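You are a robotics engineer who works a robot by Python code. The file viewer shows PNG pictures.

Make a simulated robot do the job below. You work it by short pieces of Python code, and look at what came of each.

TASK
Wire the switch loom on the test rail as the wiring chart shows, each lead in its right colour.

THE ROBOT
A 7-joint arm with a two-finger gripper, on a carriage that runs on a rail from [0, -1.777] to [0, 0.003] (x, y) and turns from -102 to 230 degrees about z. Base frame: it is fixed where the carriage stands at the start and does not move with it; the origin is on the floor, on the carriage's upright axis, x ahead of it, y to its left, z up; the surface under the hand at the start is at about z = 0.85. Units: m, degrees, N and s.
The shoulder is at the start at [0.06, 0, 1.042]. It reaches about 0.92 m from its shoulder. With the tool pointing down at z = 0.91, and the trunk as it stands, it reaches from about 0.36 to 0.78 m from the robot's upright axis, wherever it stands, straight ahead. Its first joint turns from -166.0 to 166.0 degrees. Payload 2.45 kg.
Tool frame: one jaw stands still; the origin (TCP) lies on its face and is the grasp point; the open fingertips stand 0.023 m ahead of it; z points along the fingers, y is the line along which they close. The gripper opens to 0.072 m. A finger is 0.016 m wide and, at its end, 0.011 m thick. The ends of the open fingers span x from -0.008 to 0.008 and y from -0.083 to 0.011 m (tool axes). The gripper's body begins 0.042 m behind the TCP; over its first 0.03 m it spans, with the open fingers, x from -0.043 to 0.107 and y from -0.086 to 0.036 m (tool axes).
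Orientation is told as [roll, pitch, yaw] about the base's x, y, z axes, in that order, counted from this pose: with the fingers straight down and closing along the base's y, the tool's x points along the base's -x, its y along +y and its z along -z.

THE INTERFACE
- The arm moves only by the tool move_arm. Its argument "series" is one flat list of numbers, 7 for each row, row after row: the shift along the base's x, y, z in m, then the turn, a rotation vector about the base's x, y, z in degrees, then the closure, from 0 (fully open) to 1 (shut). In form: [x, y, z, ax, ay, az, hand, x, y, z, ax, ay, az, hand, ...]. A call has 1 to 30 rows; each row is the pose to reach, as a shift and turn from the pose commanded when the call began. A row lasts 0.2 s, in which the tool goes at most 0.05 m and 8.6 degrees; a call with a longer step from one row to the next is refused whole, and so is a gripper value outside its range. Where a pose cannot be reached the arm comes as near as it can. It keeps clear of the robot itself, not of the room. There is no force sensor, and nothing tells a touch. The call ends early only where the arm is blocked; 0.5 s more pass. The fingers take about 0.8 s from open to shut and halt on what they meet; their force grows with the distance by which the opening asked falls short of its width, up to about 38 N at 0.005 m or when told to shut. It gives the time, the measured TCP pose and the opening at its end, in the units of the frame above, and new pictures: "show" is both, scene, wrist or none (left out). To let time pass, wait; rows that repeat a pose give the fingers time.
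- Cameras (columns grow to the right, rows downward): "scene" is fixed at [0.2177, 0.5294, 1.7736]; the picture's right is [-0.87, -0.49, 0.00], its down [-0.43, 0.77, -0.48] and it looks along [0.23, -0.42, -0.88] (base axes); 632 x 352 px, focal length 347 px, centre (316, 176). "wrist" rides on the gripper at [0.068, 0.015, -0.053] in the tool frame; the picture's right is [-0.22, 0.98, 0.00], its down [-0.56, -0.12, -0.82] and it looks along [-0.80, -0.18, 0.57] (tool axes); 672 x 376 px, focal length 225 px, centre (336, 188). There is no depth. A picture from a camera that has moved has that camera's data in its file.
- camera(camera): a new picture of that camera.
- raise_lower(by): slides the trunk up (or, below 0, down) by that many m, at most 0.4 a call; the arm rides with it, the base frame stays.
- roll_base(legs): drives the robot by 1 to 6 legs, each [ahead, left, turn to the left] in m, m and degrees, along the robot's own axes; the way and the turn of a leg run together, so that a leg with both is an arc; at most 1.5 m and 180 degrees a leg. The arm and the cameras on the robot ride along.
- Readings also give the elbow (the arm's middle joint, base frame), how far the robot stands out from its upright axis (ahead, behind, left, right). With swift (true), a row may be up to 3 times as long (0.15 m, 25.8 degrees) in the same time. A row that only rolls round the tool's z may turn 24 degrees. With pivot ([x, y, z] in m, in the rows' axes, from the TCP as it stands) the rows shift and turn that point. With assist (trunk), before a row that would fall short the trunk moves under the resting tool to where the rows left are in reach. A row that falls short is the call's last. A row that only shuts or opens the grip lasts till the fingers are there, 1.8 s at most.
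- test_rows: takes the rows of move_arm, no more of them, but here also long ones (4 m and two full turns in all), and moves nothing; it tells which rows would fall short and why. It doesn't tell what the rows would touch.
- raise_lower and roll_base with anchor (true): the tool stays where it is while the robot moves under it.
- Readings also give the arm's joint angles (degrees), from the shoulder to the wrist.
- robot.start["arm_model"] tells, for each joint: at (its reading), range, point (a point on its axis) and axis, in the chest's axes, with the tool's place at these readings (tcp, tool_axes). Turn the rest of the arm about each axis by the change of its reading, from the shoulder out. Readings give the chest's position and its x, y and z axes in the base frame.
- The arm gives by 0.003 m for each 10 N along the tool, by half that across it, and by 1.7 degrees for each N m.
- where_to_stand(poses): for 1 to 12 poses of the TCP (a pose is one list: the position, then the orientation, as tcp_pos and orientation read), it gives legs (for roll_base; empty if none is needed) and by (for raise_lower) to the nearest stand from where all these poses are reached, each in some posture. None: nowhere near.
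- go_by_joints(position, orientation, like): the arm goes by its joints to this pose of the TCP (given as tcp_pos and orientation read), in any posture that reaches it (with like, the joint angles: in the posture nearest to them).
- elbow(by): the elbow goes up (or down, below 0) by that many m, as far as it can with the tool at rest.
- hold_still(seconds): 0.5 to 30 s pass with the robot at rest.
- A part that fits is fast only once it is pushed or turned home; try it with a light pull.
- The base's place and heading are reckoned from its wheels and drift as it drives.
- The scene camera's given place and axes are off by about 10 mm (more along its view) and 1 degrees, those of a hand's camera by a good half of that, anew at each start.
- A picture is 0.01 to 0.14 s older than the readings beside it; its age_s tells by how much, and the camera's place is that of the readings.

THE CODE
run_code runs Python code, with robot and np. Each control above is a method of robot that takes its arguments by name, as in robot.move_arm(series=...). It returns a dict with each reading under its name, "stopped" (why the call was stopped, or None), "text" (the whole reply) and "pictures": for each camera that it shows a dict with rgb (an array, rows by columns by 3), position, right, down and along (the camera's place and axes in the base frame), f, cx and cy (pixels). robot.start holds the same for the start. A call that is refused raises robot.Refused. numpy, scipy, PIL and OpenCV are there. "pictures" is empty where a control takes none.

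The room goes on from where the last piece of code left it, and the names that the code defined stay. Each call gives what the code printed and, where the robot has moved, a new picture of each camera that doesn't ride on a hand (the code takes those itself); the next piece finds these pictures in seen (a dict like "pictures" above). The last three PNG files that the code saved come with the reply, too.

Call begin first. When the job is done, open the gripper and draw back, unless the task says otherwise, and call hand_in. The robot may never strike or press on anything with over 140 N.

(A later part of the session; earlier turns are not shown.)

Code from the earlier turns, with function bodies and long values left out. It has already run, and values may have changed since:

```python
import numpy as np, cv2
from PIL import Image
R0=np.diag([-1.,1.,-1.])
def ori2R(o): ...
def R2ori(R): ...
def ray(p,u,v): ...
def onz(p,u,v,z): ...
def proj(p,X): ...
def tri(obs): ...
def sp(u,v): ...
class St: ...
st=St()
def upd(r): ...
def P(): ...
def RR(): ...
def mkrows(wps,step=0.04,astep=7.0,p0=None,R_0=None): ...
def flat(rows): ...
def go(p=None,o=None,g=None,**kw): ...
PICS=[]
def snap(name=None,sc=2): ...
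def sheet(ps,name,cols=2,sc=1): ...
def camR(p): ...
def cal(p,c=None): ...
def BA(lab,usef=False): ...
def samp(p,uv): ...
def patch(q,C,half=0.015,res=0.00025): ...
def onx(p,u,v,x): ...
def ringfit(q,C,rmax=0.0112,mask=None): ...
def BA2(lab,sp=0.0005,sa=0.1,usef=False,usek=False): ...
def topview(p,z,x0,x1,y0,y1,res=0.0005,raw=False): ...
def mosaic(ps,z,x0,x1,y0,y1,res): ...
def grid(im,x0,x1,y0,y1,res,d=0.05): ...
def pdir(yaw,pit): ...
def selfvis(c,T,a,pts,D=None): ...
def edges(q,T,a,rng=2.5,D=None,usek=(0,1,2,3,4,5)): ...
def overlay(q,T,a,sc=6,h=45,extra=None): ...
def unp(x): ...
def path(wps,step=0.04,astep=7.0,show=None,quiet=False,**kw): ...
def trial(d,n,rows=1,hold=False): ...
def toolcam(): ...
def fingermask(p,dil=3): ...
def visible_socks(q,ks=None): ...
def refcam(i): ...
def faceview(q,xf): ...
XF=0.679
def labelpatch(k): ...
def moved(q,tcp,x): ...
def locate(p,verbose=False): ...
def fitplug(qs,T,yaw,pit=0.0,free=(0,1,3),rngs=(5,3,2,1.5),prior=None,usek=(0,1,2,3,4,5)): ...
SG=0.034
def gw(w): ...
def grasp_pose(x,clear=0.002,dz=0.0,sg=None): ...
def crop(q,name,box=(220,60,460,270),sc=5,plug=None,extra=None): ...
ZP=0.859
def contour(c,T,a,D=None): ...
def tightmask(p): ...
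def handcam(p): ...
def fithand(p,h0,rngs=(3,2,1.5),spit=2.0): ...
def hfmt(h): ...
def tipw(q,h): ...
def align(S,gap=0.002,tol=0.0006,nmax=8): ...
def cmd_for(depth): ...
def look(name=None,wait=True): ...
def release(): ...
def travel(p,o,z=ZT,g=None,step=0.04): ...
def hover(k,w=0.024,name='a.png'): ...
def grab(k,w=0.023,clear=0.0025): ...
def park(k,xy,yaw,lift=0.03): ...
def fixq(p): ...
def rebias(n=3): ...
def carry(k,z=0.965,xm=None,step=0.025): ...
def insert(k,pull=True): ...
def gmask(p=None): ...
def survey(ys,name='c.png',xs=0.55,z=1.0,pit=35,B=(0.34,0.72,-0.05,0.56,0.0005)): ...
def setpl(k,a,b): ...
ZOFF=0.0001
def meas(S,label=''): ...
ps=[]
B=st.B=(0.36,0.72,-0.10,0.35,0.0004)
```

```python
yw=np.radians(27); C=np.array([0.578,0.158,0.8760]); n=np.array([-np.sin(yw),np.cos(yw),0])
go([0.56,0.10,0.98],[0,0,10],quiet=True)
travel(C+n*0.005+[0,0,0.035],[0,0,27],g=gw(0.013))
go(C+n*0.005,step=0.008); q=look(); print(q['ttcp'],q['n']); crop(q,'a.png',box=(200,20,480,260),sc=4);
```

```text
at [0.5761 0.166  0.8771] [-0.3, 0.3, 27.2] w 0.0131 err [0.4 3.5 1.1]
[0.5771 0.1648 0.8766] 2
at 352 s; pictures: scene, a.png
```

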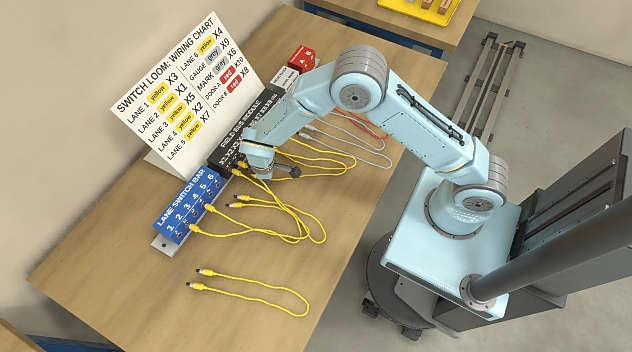

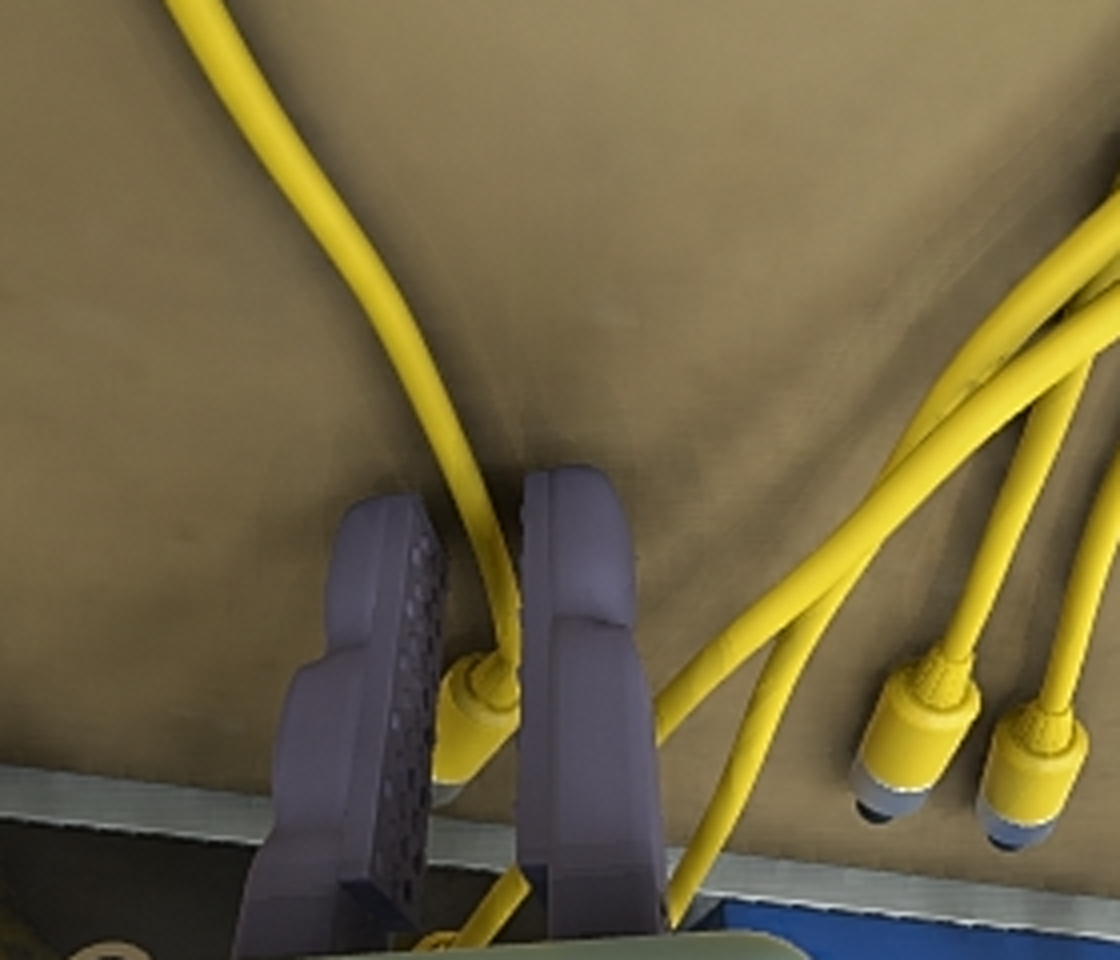

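```python
go(st.cp-n*0.002+[0,0,-0.0008]); go(g=1.0)
if st.r['grip_width']>0.0015:
    go(st.cp+[-0.045,-0.038,0.002],step=0.008)
    q=look(); crop(q,'a.png',box=(200,20,480,260),sc=4)
    go(st.cp+[0,0,-0.001],quiet=True)
go(g=gw(0.012)); go(st.cp+n*0.003,quiet=True); go(st.cp+[0,0,0.06],step=0.015,quiet=True)
go([0.57,0.07,0.98],[0,35,0],quiet=True); q=look(); st.ps=[PICS[q['id']]]
Image.fromarray(grid(mosaic(st.ps[:1],ZP,*B),*B)).save('c.png')
```

```text
at [0.5774 0.1617 0.8756] [-0.3, 0.3, 27.2] w 0.0131 err [0.8 1.  0.4]
at [0.5774 0.1618 0.8756] [-0.3, 0.2, 27.2] w 0.0033 err [0.8 1.1 0.4]
at [0.5317 0.1229 0.8773] [-0.3, 0.2, 27.2] w 0.0028 err [0.1 0.2 0.1]
at [0.5326 0.122  0.8779] [-0.3, 0.2, 27.2] w 0.0126 err [ 1.  -0.7  1.7]
at 362 s; pictures: scene, a.png, c.png
```

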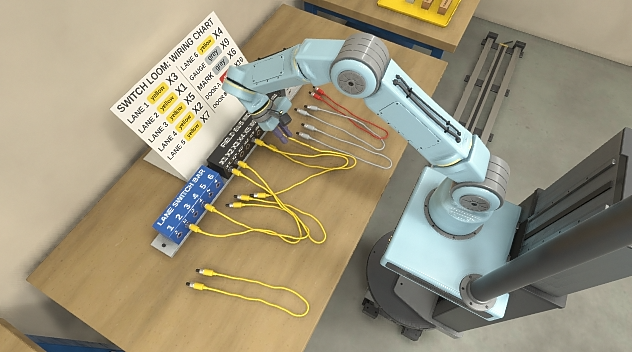

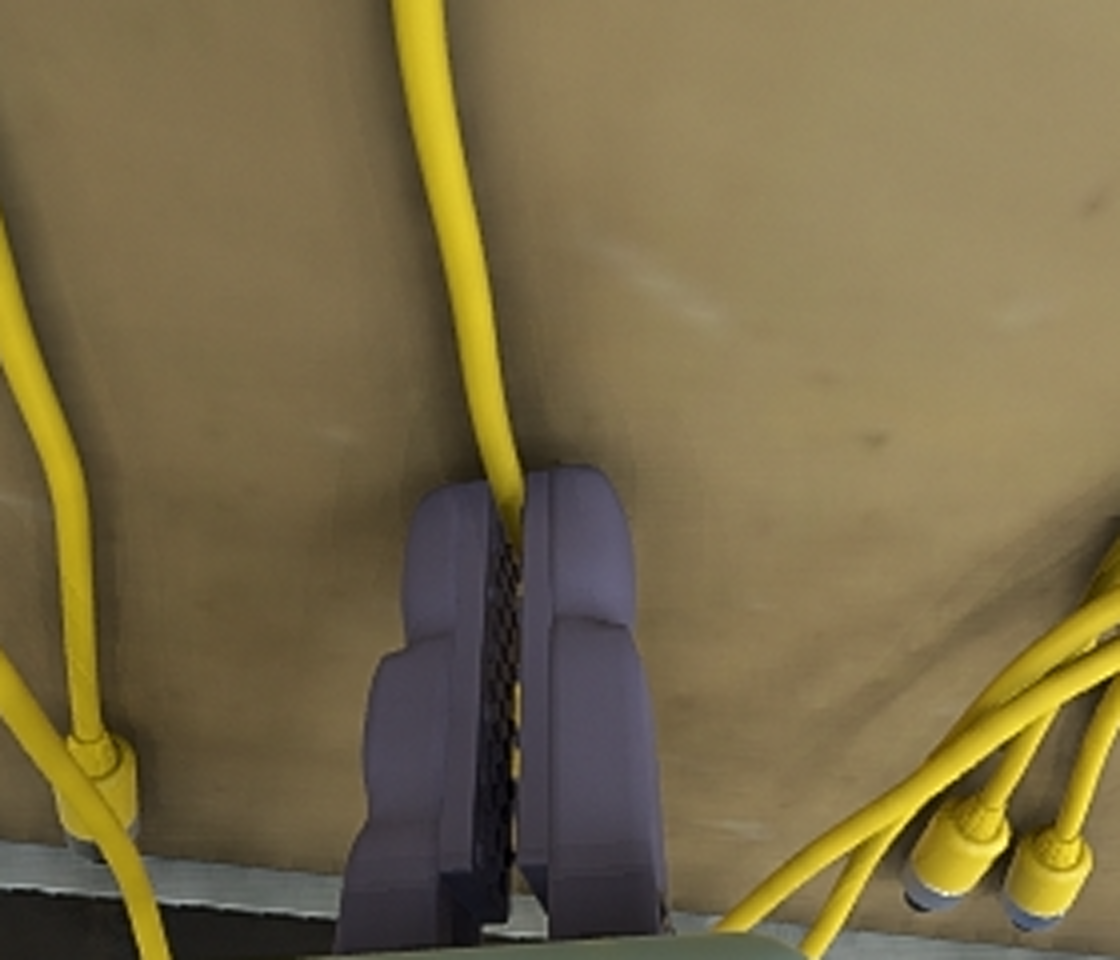

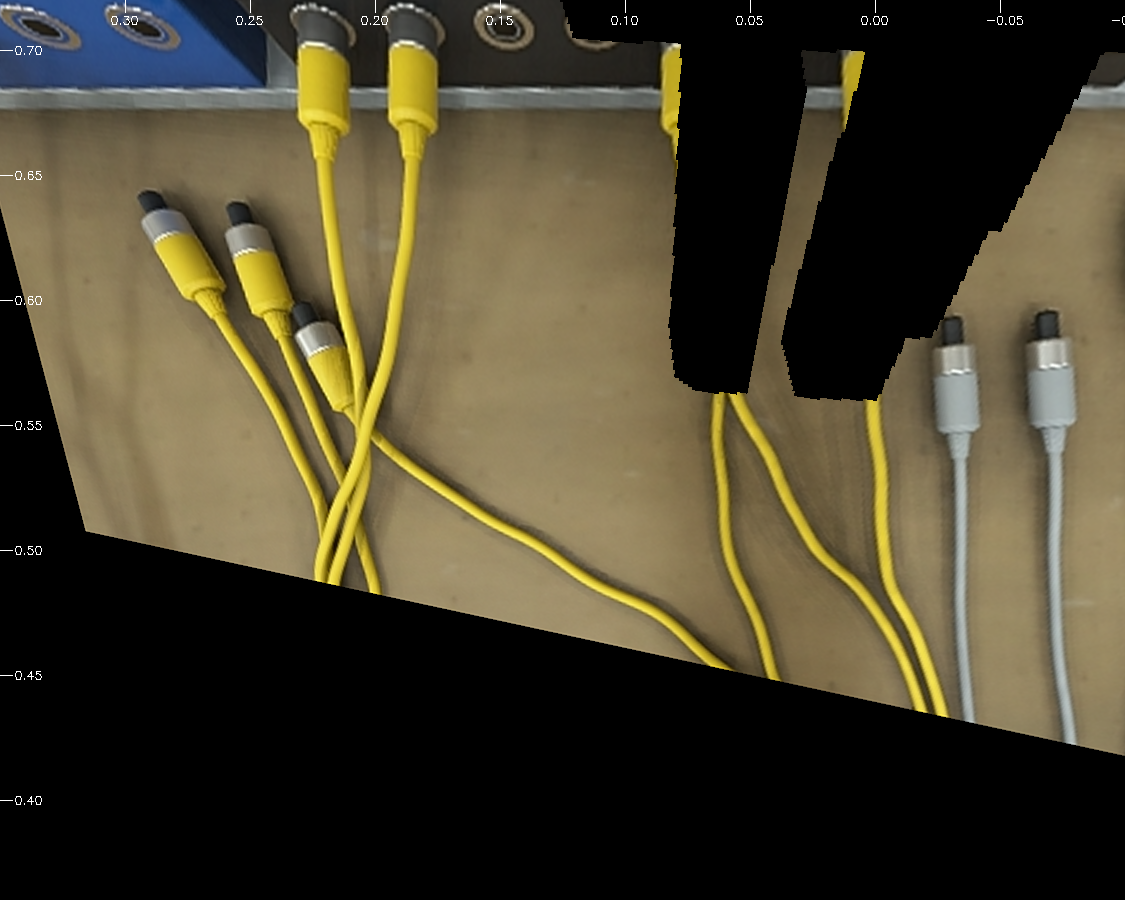

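```python
yw=np.radians(55); C=np.array([0.5235,0.172,0.8757]); n=np.array([-np.sin(yw),np.cos(yw),0])
go([0.54,0.12,0.98],[0,0,25],quiet=True)
travel(C+n*0.004+[0,0,0.035],[0,0,55],g=gw(0.013))
q=look(); crop(q,'c.png',box=(200,20,480,260),sc=4,extra=np.array([[C[0],C[1],0.854]]))
go(C+n*0.004,step=0.008); q=look(); print(q['ttcp'],q['n']); crop(q,'a.png',box=(200,20,480,260),sc=4);
```

```text
at [0.5207 0.1754 0.8747] [-0.2, -0.1, 55.1] w 0.0126 err [ 0.5  1.1 -1. ]
[0.5211 0.1761 0.8748] 1
at 368 s; pictures: scene, c.png, a.png
```

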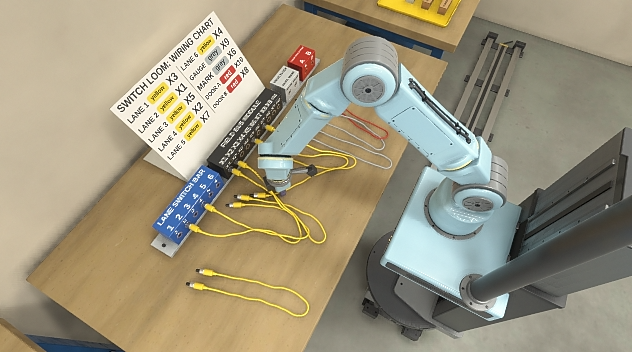

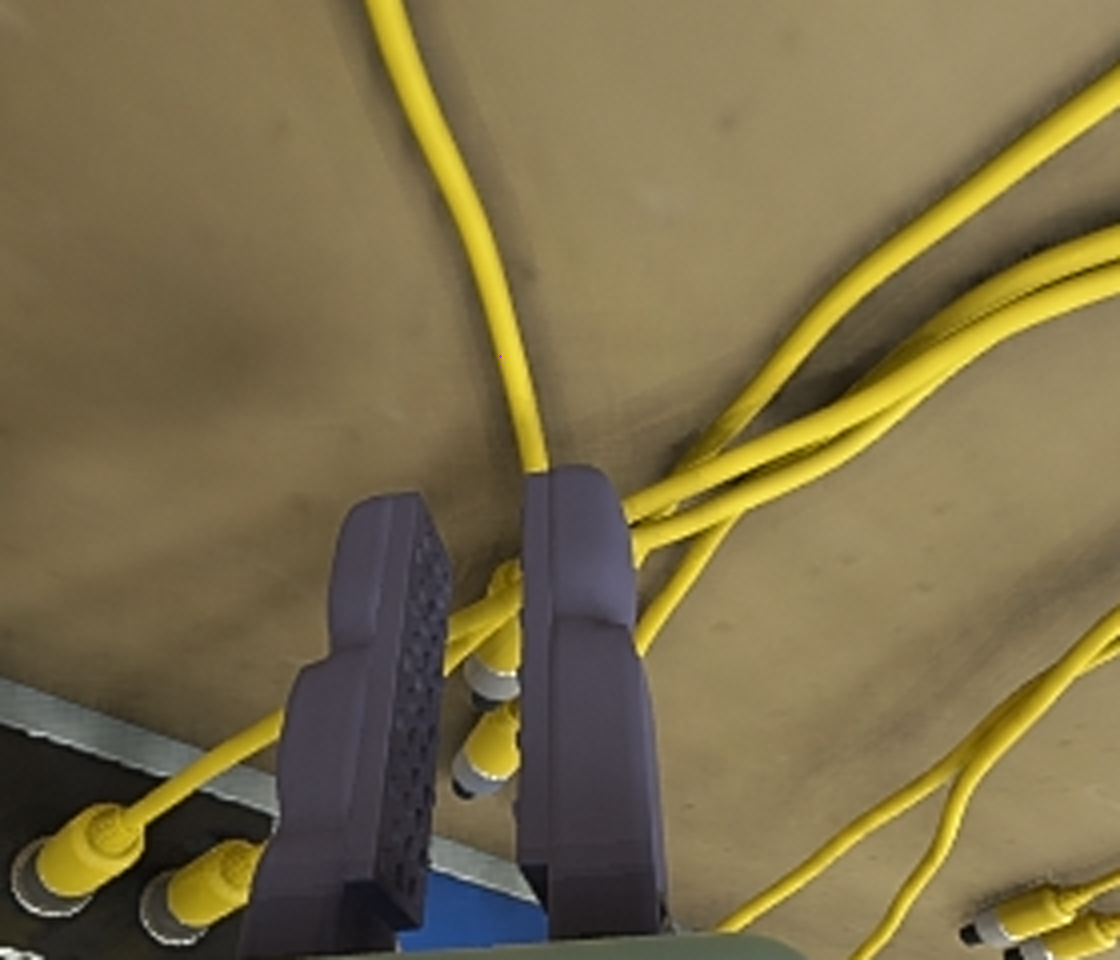

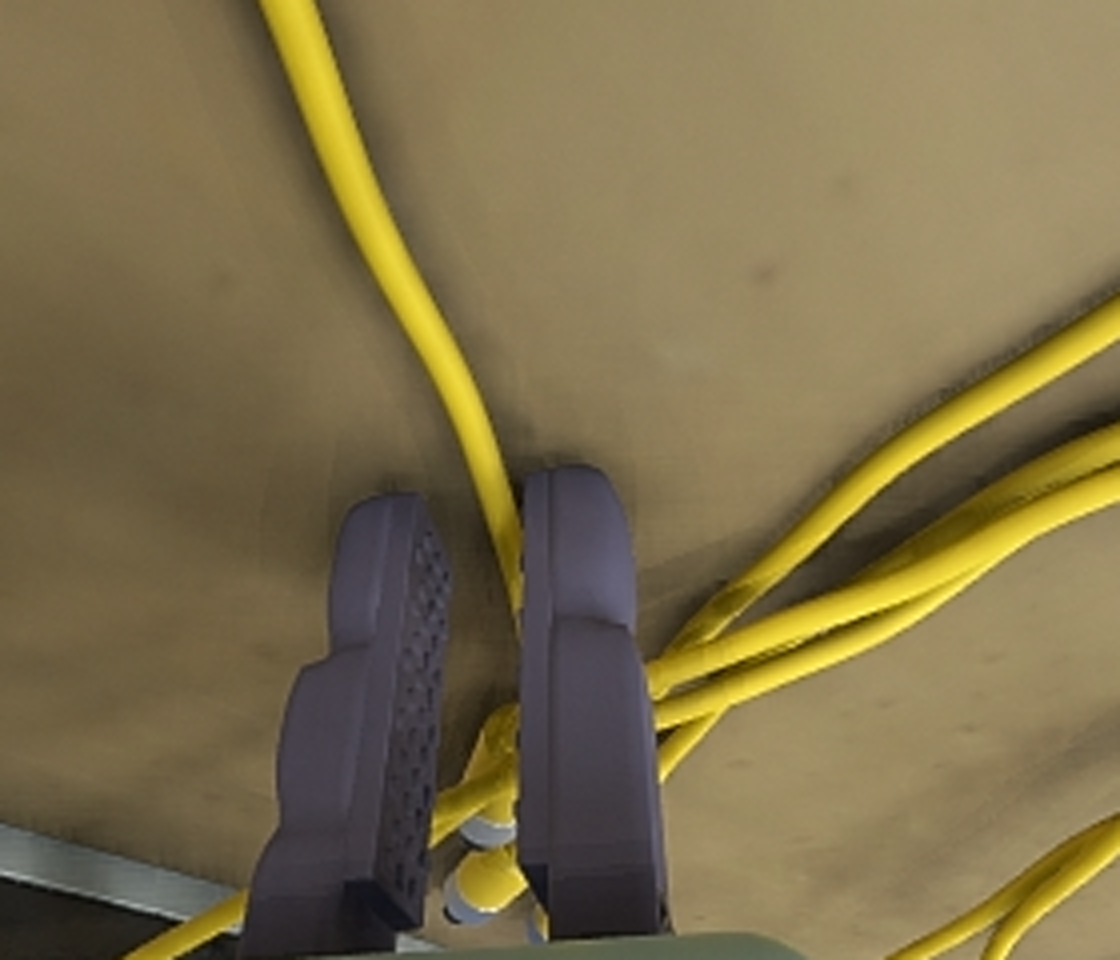

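```python
go(g=1.0)
assert st.r['grip_width']>0.0015
go([0.515,0.10,0.8785],[0,0,27],step=0.008)
r=robot.camera(camera='scene'); im1=r['pictures']['scene']['rgb'][100:280,170:370]
go([0.53,0.11,0.99],step=0.012); upd(robot.hold_still(seconds=1))
r=robot.camera(camera='scene'); im2=r['pictures']['scene']['rgb'][100:280,170:370]
Image.fromarray(cv2.resize(np.hstack([im1,im2]),None,fx=4,fy=4,interpolation=cv2.INTER_CUBIC)).save('b.png')
q=look('a.png'); print(st.r['grip_width'])
```

```text
at [0.5208 0.1753 0.875 ] [-0.2, -0.1, 55.0] w 0.0032 err [ 0.6  1.  -0.7]
at [0.5141 0.1014 0.8797] [0.0, 0.0, 26.9] w 0.0029 err [-0.9  1.4  1.2]
at [0.5307 0.1094 0.9917] [-0.2, 0.1, 27.1] w 0.0029 err [ 0.7 -0.6  1.7]
0.0029
at 379 s; pictures: scene, b.png, a.png
```

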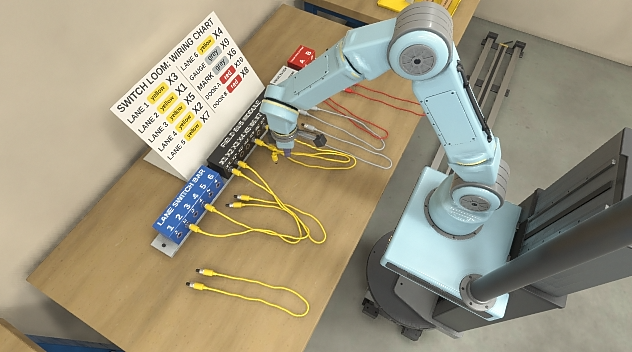

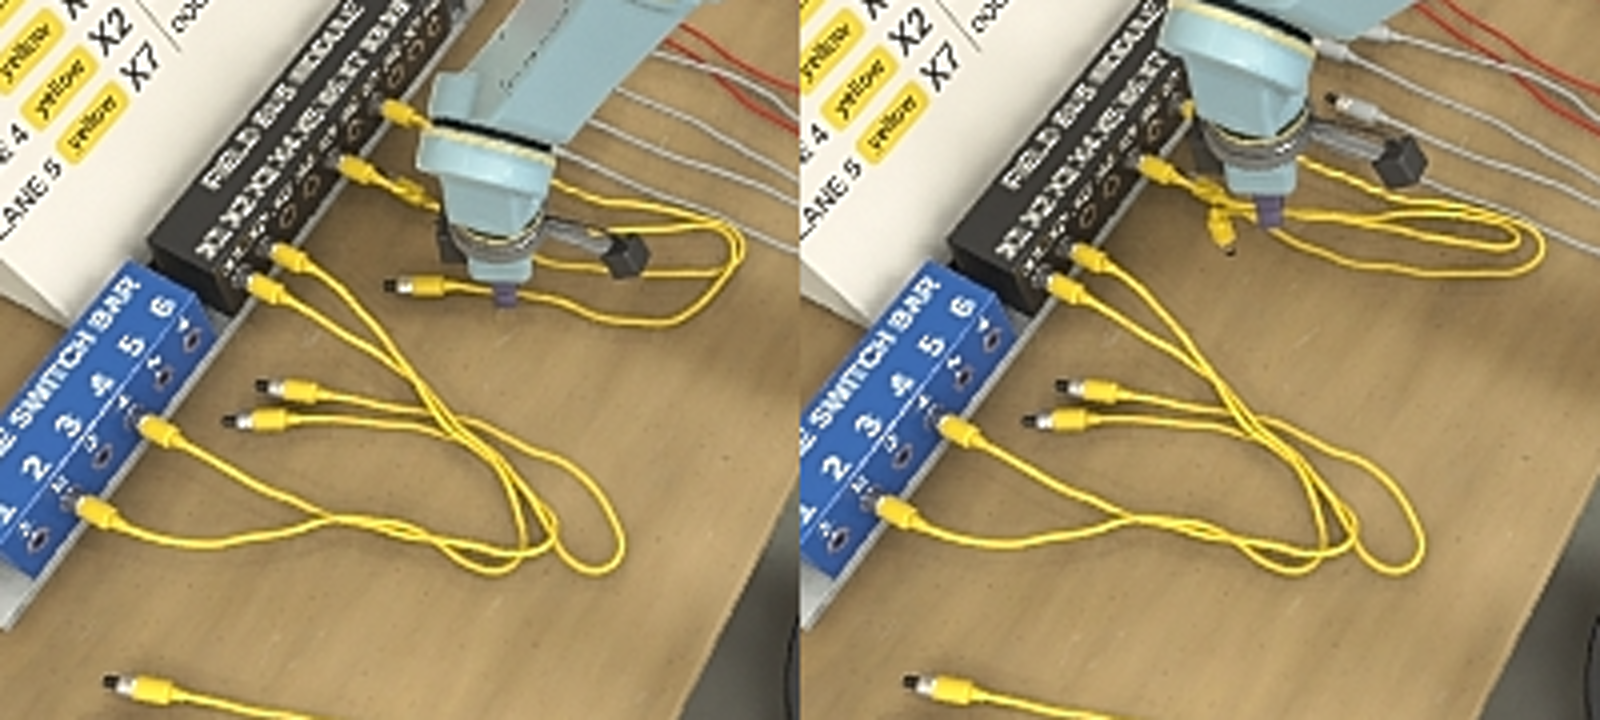

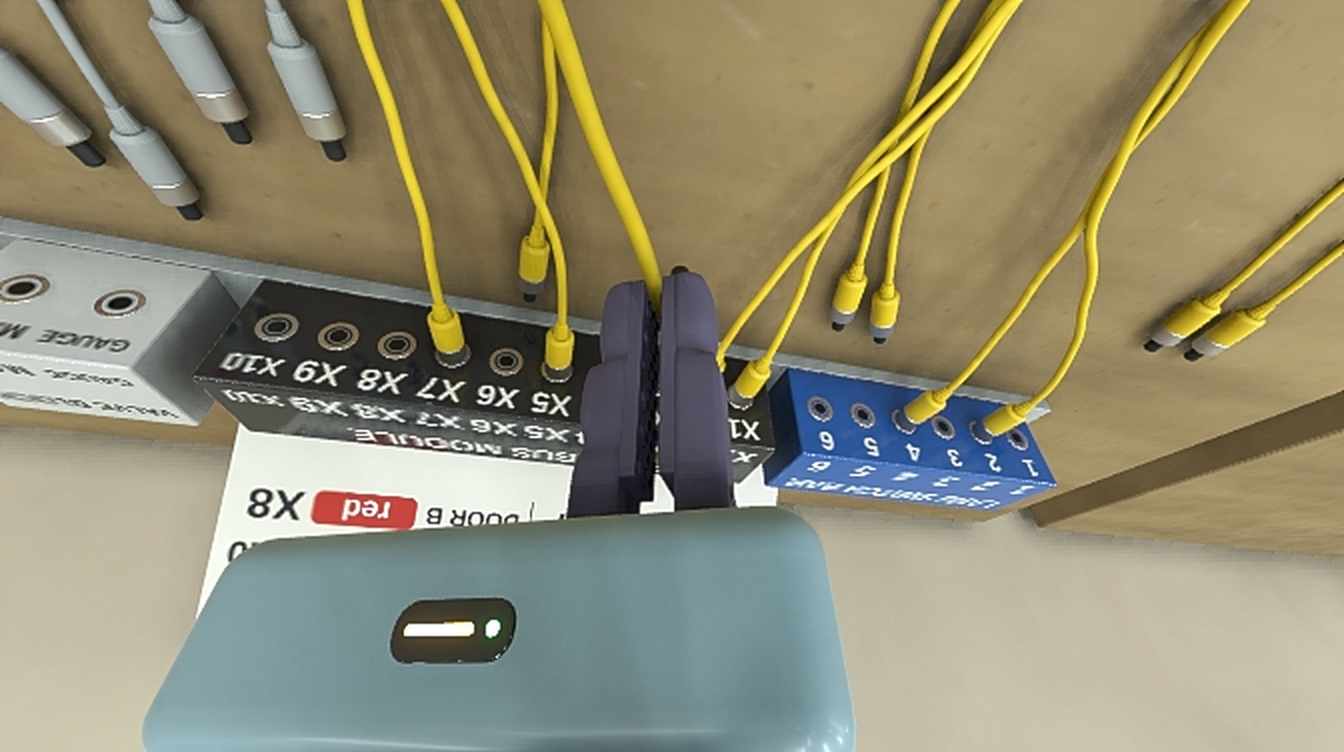

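```python
go([0.53,0.11,1.0],quiet=True)
go([0.515,0.385,1.0],[0,0,50],step=0.02); upd(robot.hold_still(seconds=1))
r=robot.camera(camera='scene'); im1=r['pictures']['scene']['rgb'][110:320,150:380]
go([0.515,0.385,0.955],step=0.01); go([0.487,0.348,0.880],step=0.006)
r=robot.camera(camera='scene'); im2=r['pictures']['scene']['rgb'][110:320,150:380]
Image.fromarray(cv2.resize(np.hstack([im1,im2]),None,fx=4,fy=4,interpolation=cv2.INTER_CUBIC)).save('b.png')
q=look('a.png'); print(st.r['grip_width'])
```

```text
at [0.5149 0.3841 1.001 ] [0.1, 0.1, 50.1] w 0.0029 err [-0.1 -0.9  1. ]
at [0.5144 0.3853 0.9555] [0.1, 0.1, 50.1] w 0.0029 err [-0.6  0.3  0.5]
at [0.4885 0.3487 0.881 ] [0.1, 0.1, 50.1] w 0.0029 err [1.5 0.7 1. ]
0.0029
at 394 s; pictures: scene, b.png, a.png
```

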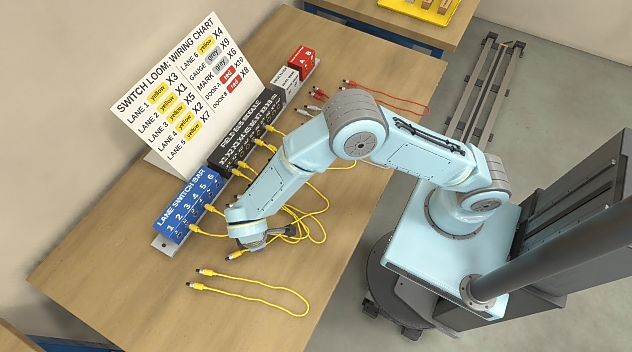

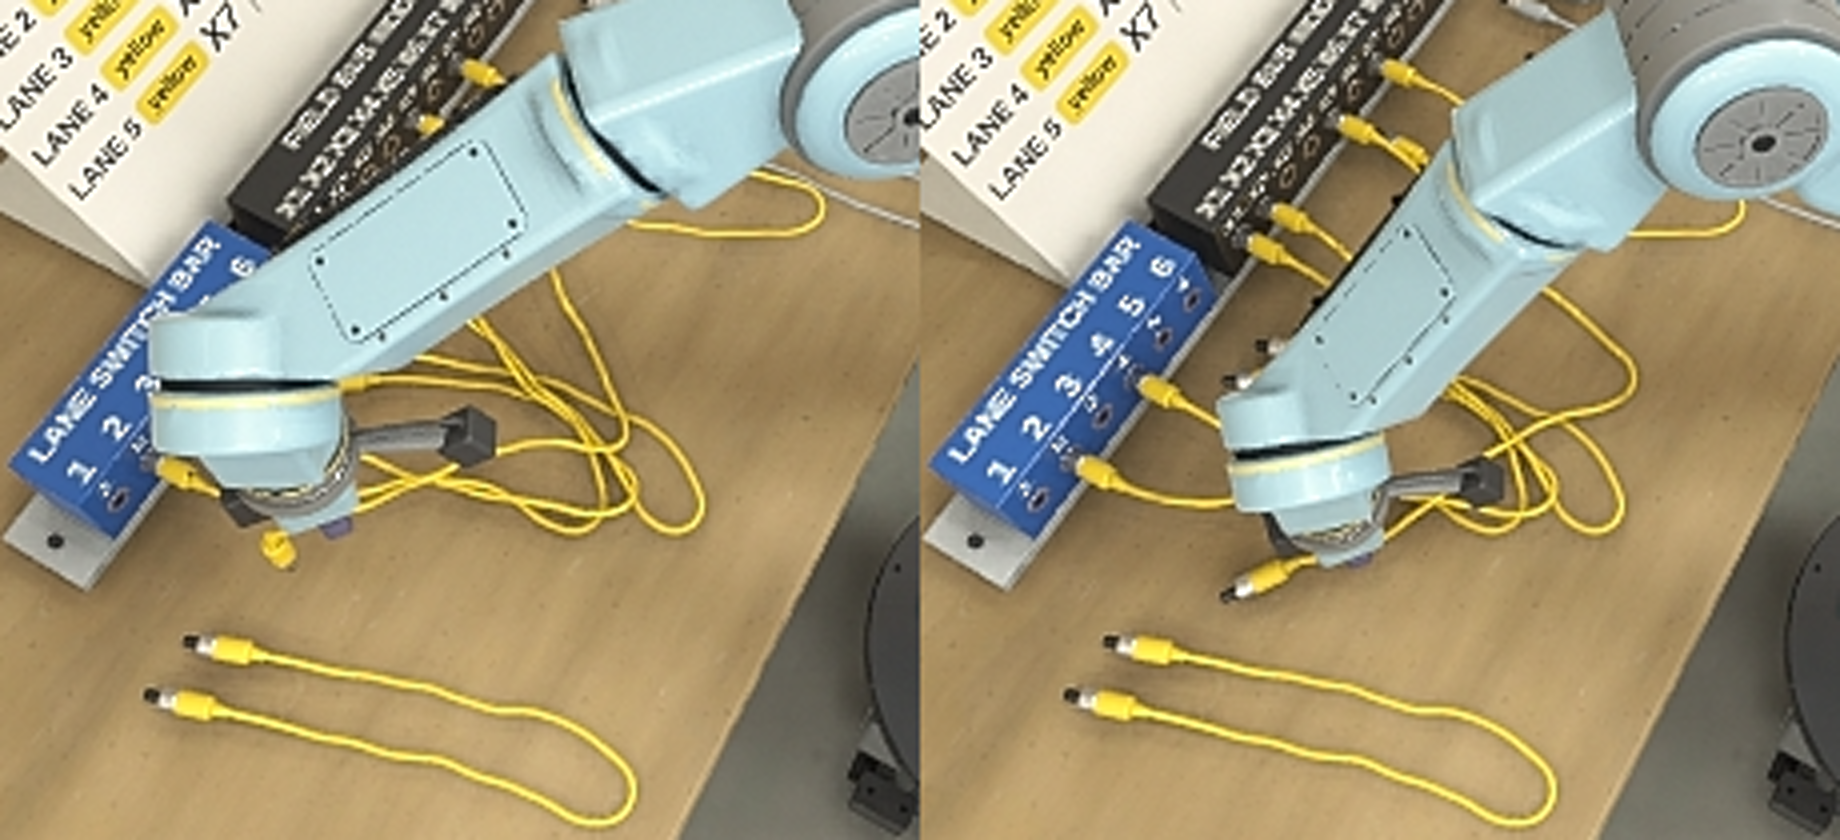

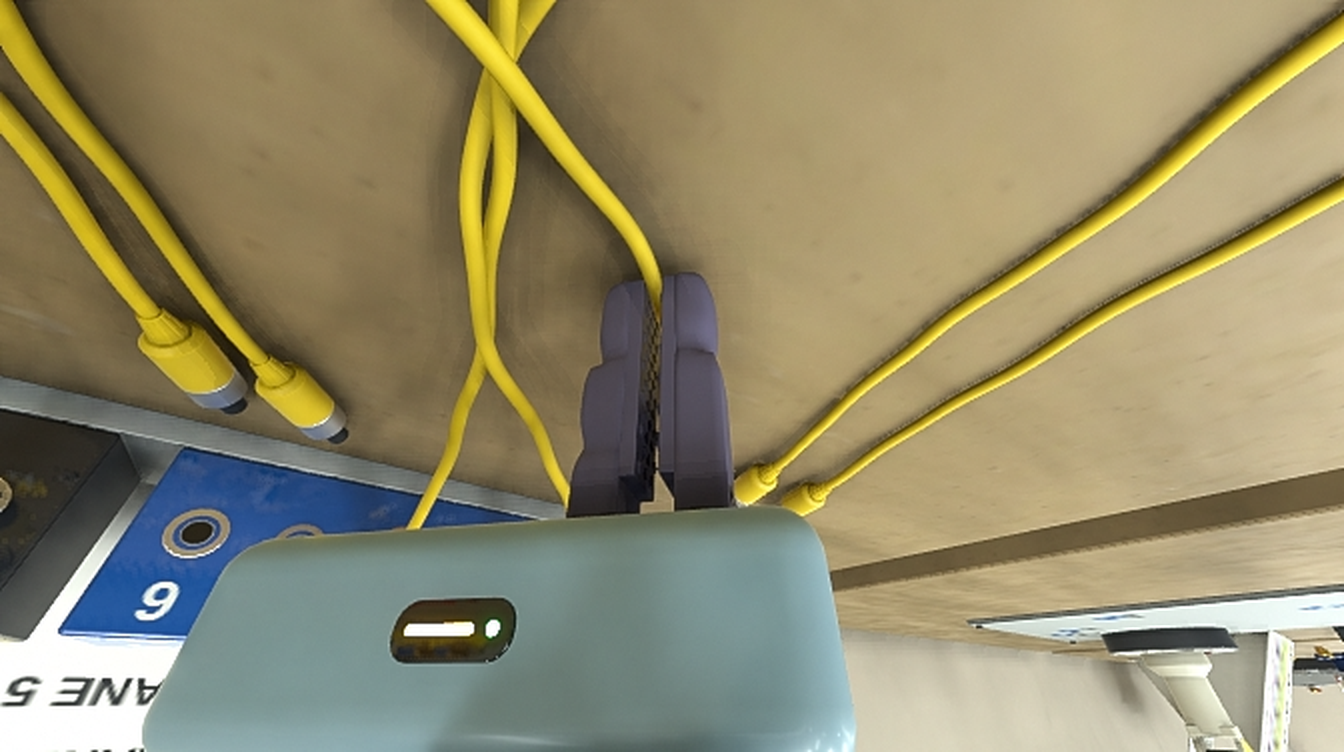

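```python
go([0.489,0.345,0.878],[0,0,60],astep=3); n=np.array([-np.sin(1.05),np.cos(1.05),0])
go(g=gw(0.012)); upd(robot.hold_still(seconds=1)); go(st.cp+n*0.003,quiet=True); go(st.cp+[0,0,0.06],step=0.008,quiet=True)
go([0.53,0.30,0.98],[0,35,0],quiet=True); q=look(); st.ps=[PICS[q['id']]]
B=st.B=(0.36,0.72,0.15,0.60,0.0004)
Image.fromarray(grid(mosaic(st.ps[:1],ZP,*B),*B)).save('c.png')
```

```text
at [0.4892 0.3453 0.8783] [0.0, 0.1, 60.3] w 0.0029 err [0.2 0.3 0.3]
at [0.4892 0.3453 0.8784] [0.0, 0.1, 60.2] w 0.012 err [0.2 0.3 0.4]
at 402 s; pictures: scene, c.png
```

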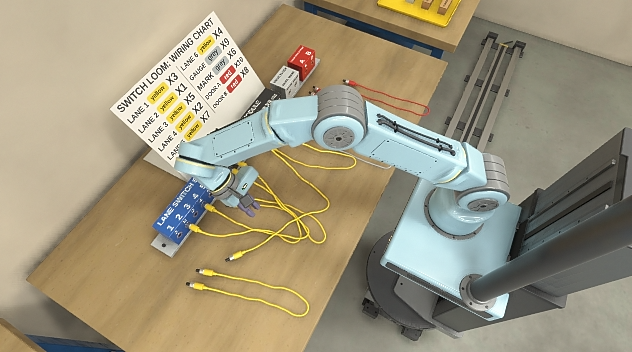

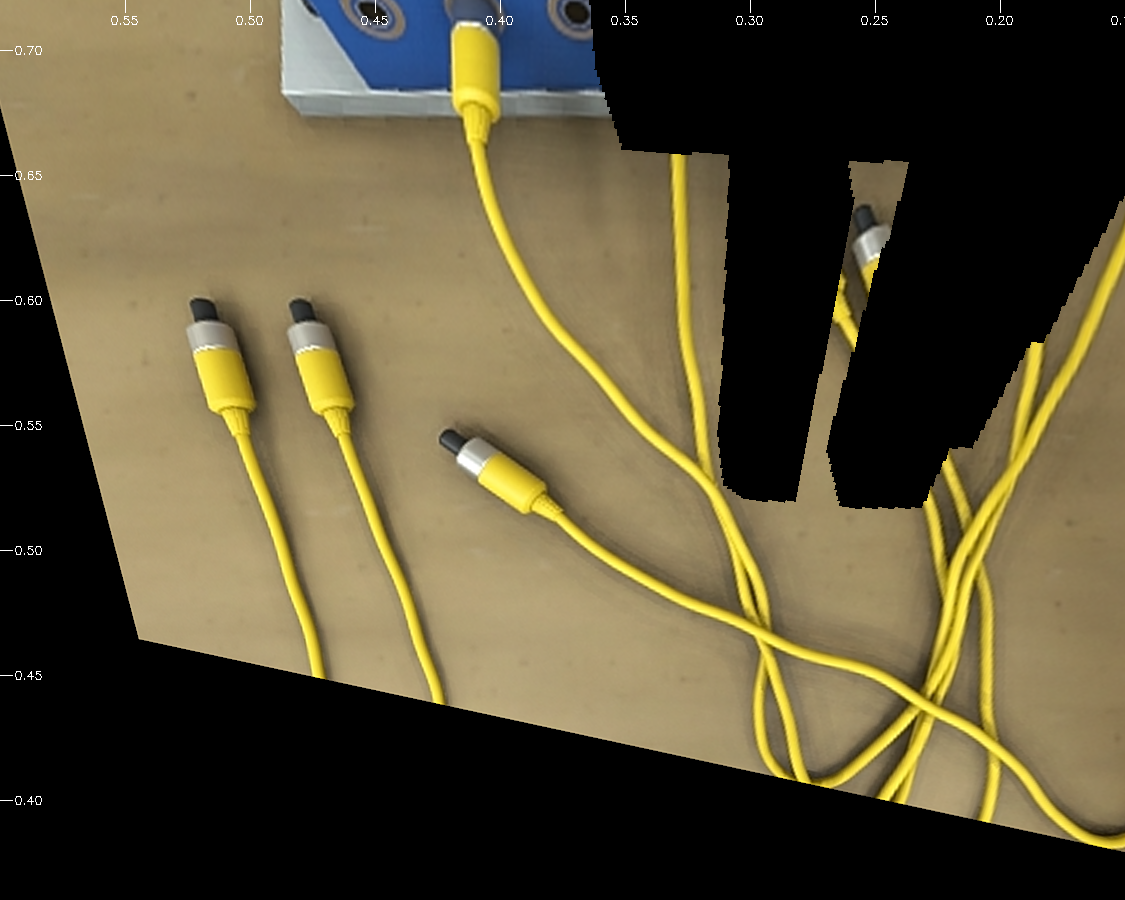

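```python
setpl('Y5a',(443,435),(535,498))
hover('Y5a'); grab('Y5a'); carry('L3',xm=0.59);
```

```text
Y5a [0.5458 0.4216] 54.9 (99, 0.13)
hover Y5a moved [-0.5 -0.2] 0.2 (95, 0.1) n 5
 down [ 32.5 -10.1 -18.8] dyaw 0.1 (75, 0.16) n 1
 down [ 33.6  -8.6 -19.3] dyaw -0.2 (69, 0.18) n 1
 held tip [ 34.   -5.5 -19.2] mm yaw 0.0 pit 0.0 (52, 0.15) w 0.0132
  front tip [-10.2   1.1   0.7] lag [-0.3  0.8  0.6] pitch -0.2 slip 0.1 [ 0.  -0.2] (53, 0.08) n 5 w 0.0132
at 415 s; pictures: scene, a.png, b.png
```

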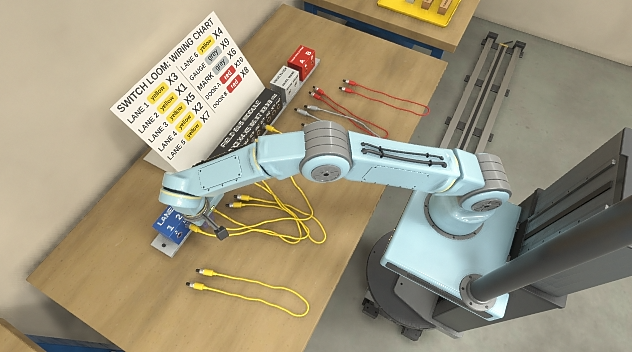

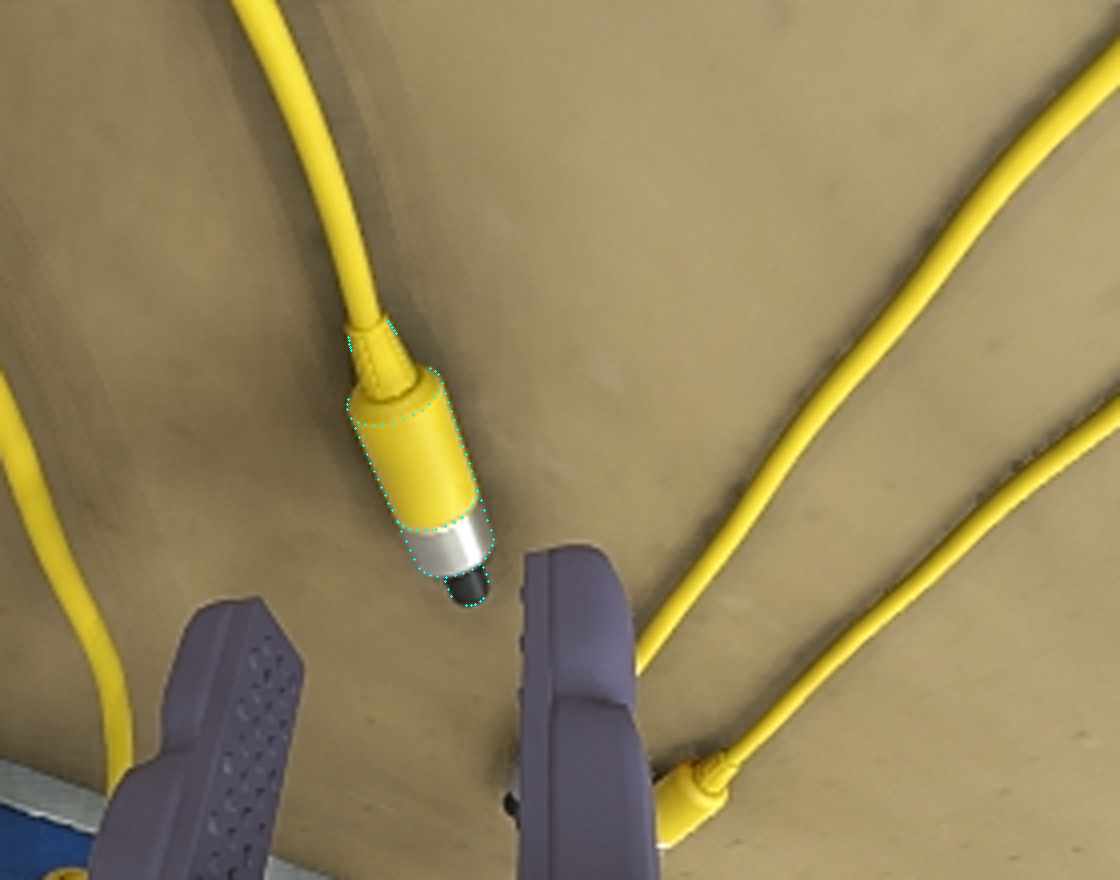

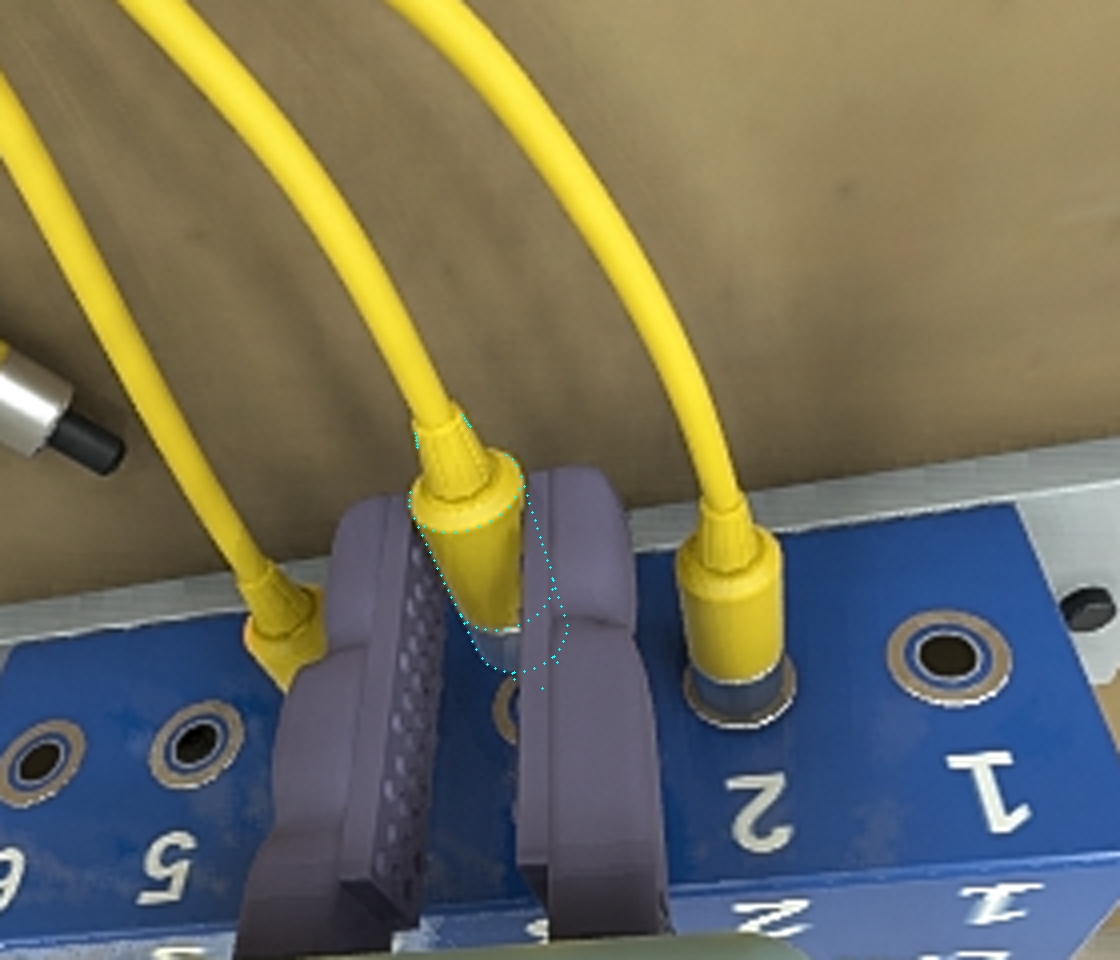

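```python
insert('L3')
def views(ys,x=0.57,z=0.985,B=(0.36,0.72,-0.10,0.45,0.0004)):
    ps=[]
    if st.cp[2]<0.96: go([min(st.cp[0],0.61),st.cp[1],0.97],quiet=True)
    for y in ys:
        go([x,y,z],[0,35,0],g=0,quiet=True); q=look(); ps.append(PICS[q['id']])
    st.ps=ps; st.B=B
    for p,nm in zip(ps,('a.png','c.png')): Image.fromarray(grid(mosaic([p],ZP,*B),*B)).save(nm)
views([0.19,0.0])
```

```text
start tip [-10.1   1.1   0.8] lag [-0.3  0.8  0.7] pitch -0.2 slip 0.1 [ 0.1 -0.2] (53, 0.08) n 5 w 0.0132
  align tip [-6.2 -1.6 -0.4] lag [-0.6 -0.8  0.3] pitch -0.2 slip 0.2 [0.3 0.1] (52, 0.11) n 5 w 0.0132
  align tip [-3.9 -0.2 -0.4] lag [-0.4 -0.2  0.1] pitch -0.2 slip 0.1 [ 0.1 -0. ] (52, 0.09) n 6 w 0.0132
  align tip [-1.9 -0.3 -0.3] lag [ 0.6 -0.3  0.1] pitch -0.2 slip 0.3 [0.3 0.3] (52, 0.09) n 7 w 0.0132
  in4 tip [ 3.6 -0.2 -0.4] lag [-1.3 -0.2 -0. ] pitch 0.0 slip 0.4 [0.4 0.9] (51, 0.11) n 7 w 0.0132
  in18 tip [12.5 -0.2 -0.4] lag [-5.7 -0.   0.2] pitch 0.5 slip 0.5 [0.5 1.2] (51, 0.13) n 7 w 0.0132
  pull tip [12.6 -0.1 -0.4] lag [ 1.5 -0.2 -0.2] pitch -0.3 slip 0.5 [0.6 1.3] (51, 0.13) n 7 w 0.0132
  rest tip [12.6 -0.1 -0.5] lag [-0.8 -0.2 -0.1] pitch -0.0 slip 0.5 [0.5 1.2] (51, 0.12) n 7 w 0.0132
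L3 done
at 432 s; pictures: scene, b.png, a.png, c.png
```

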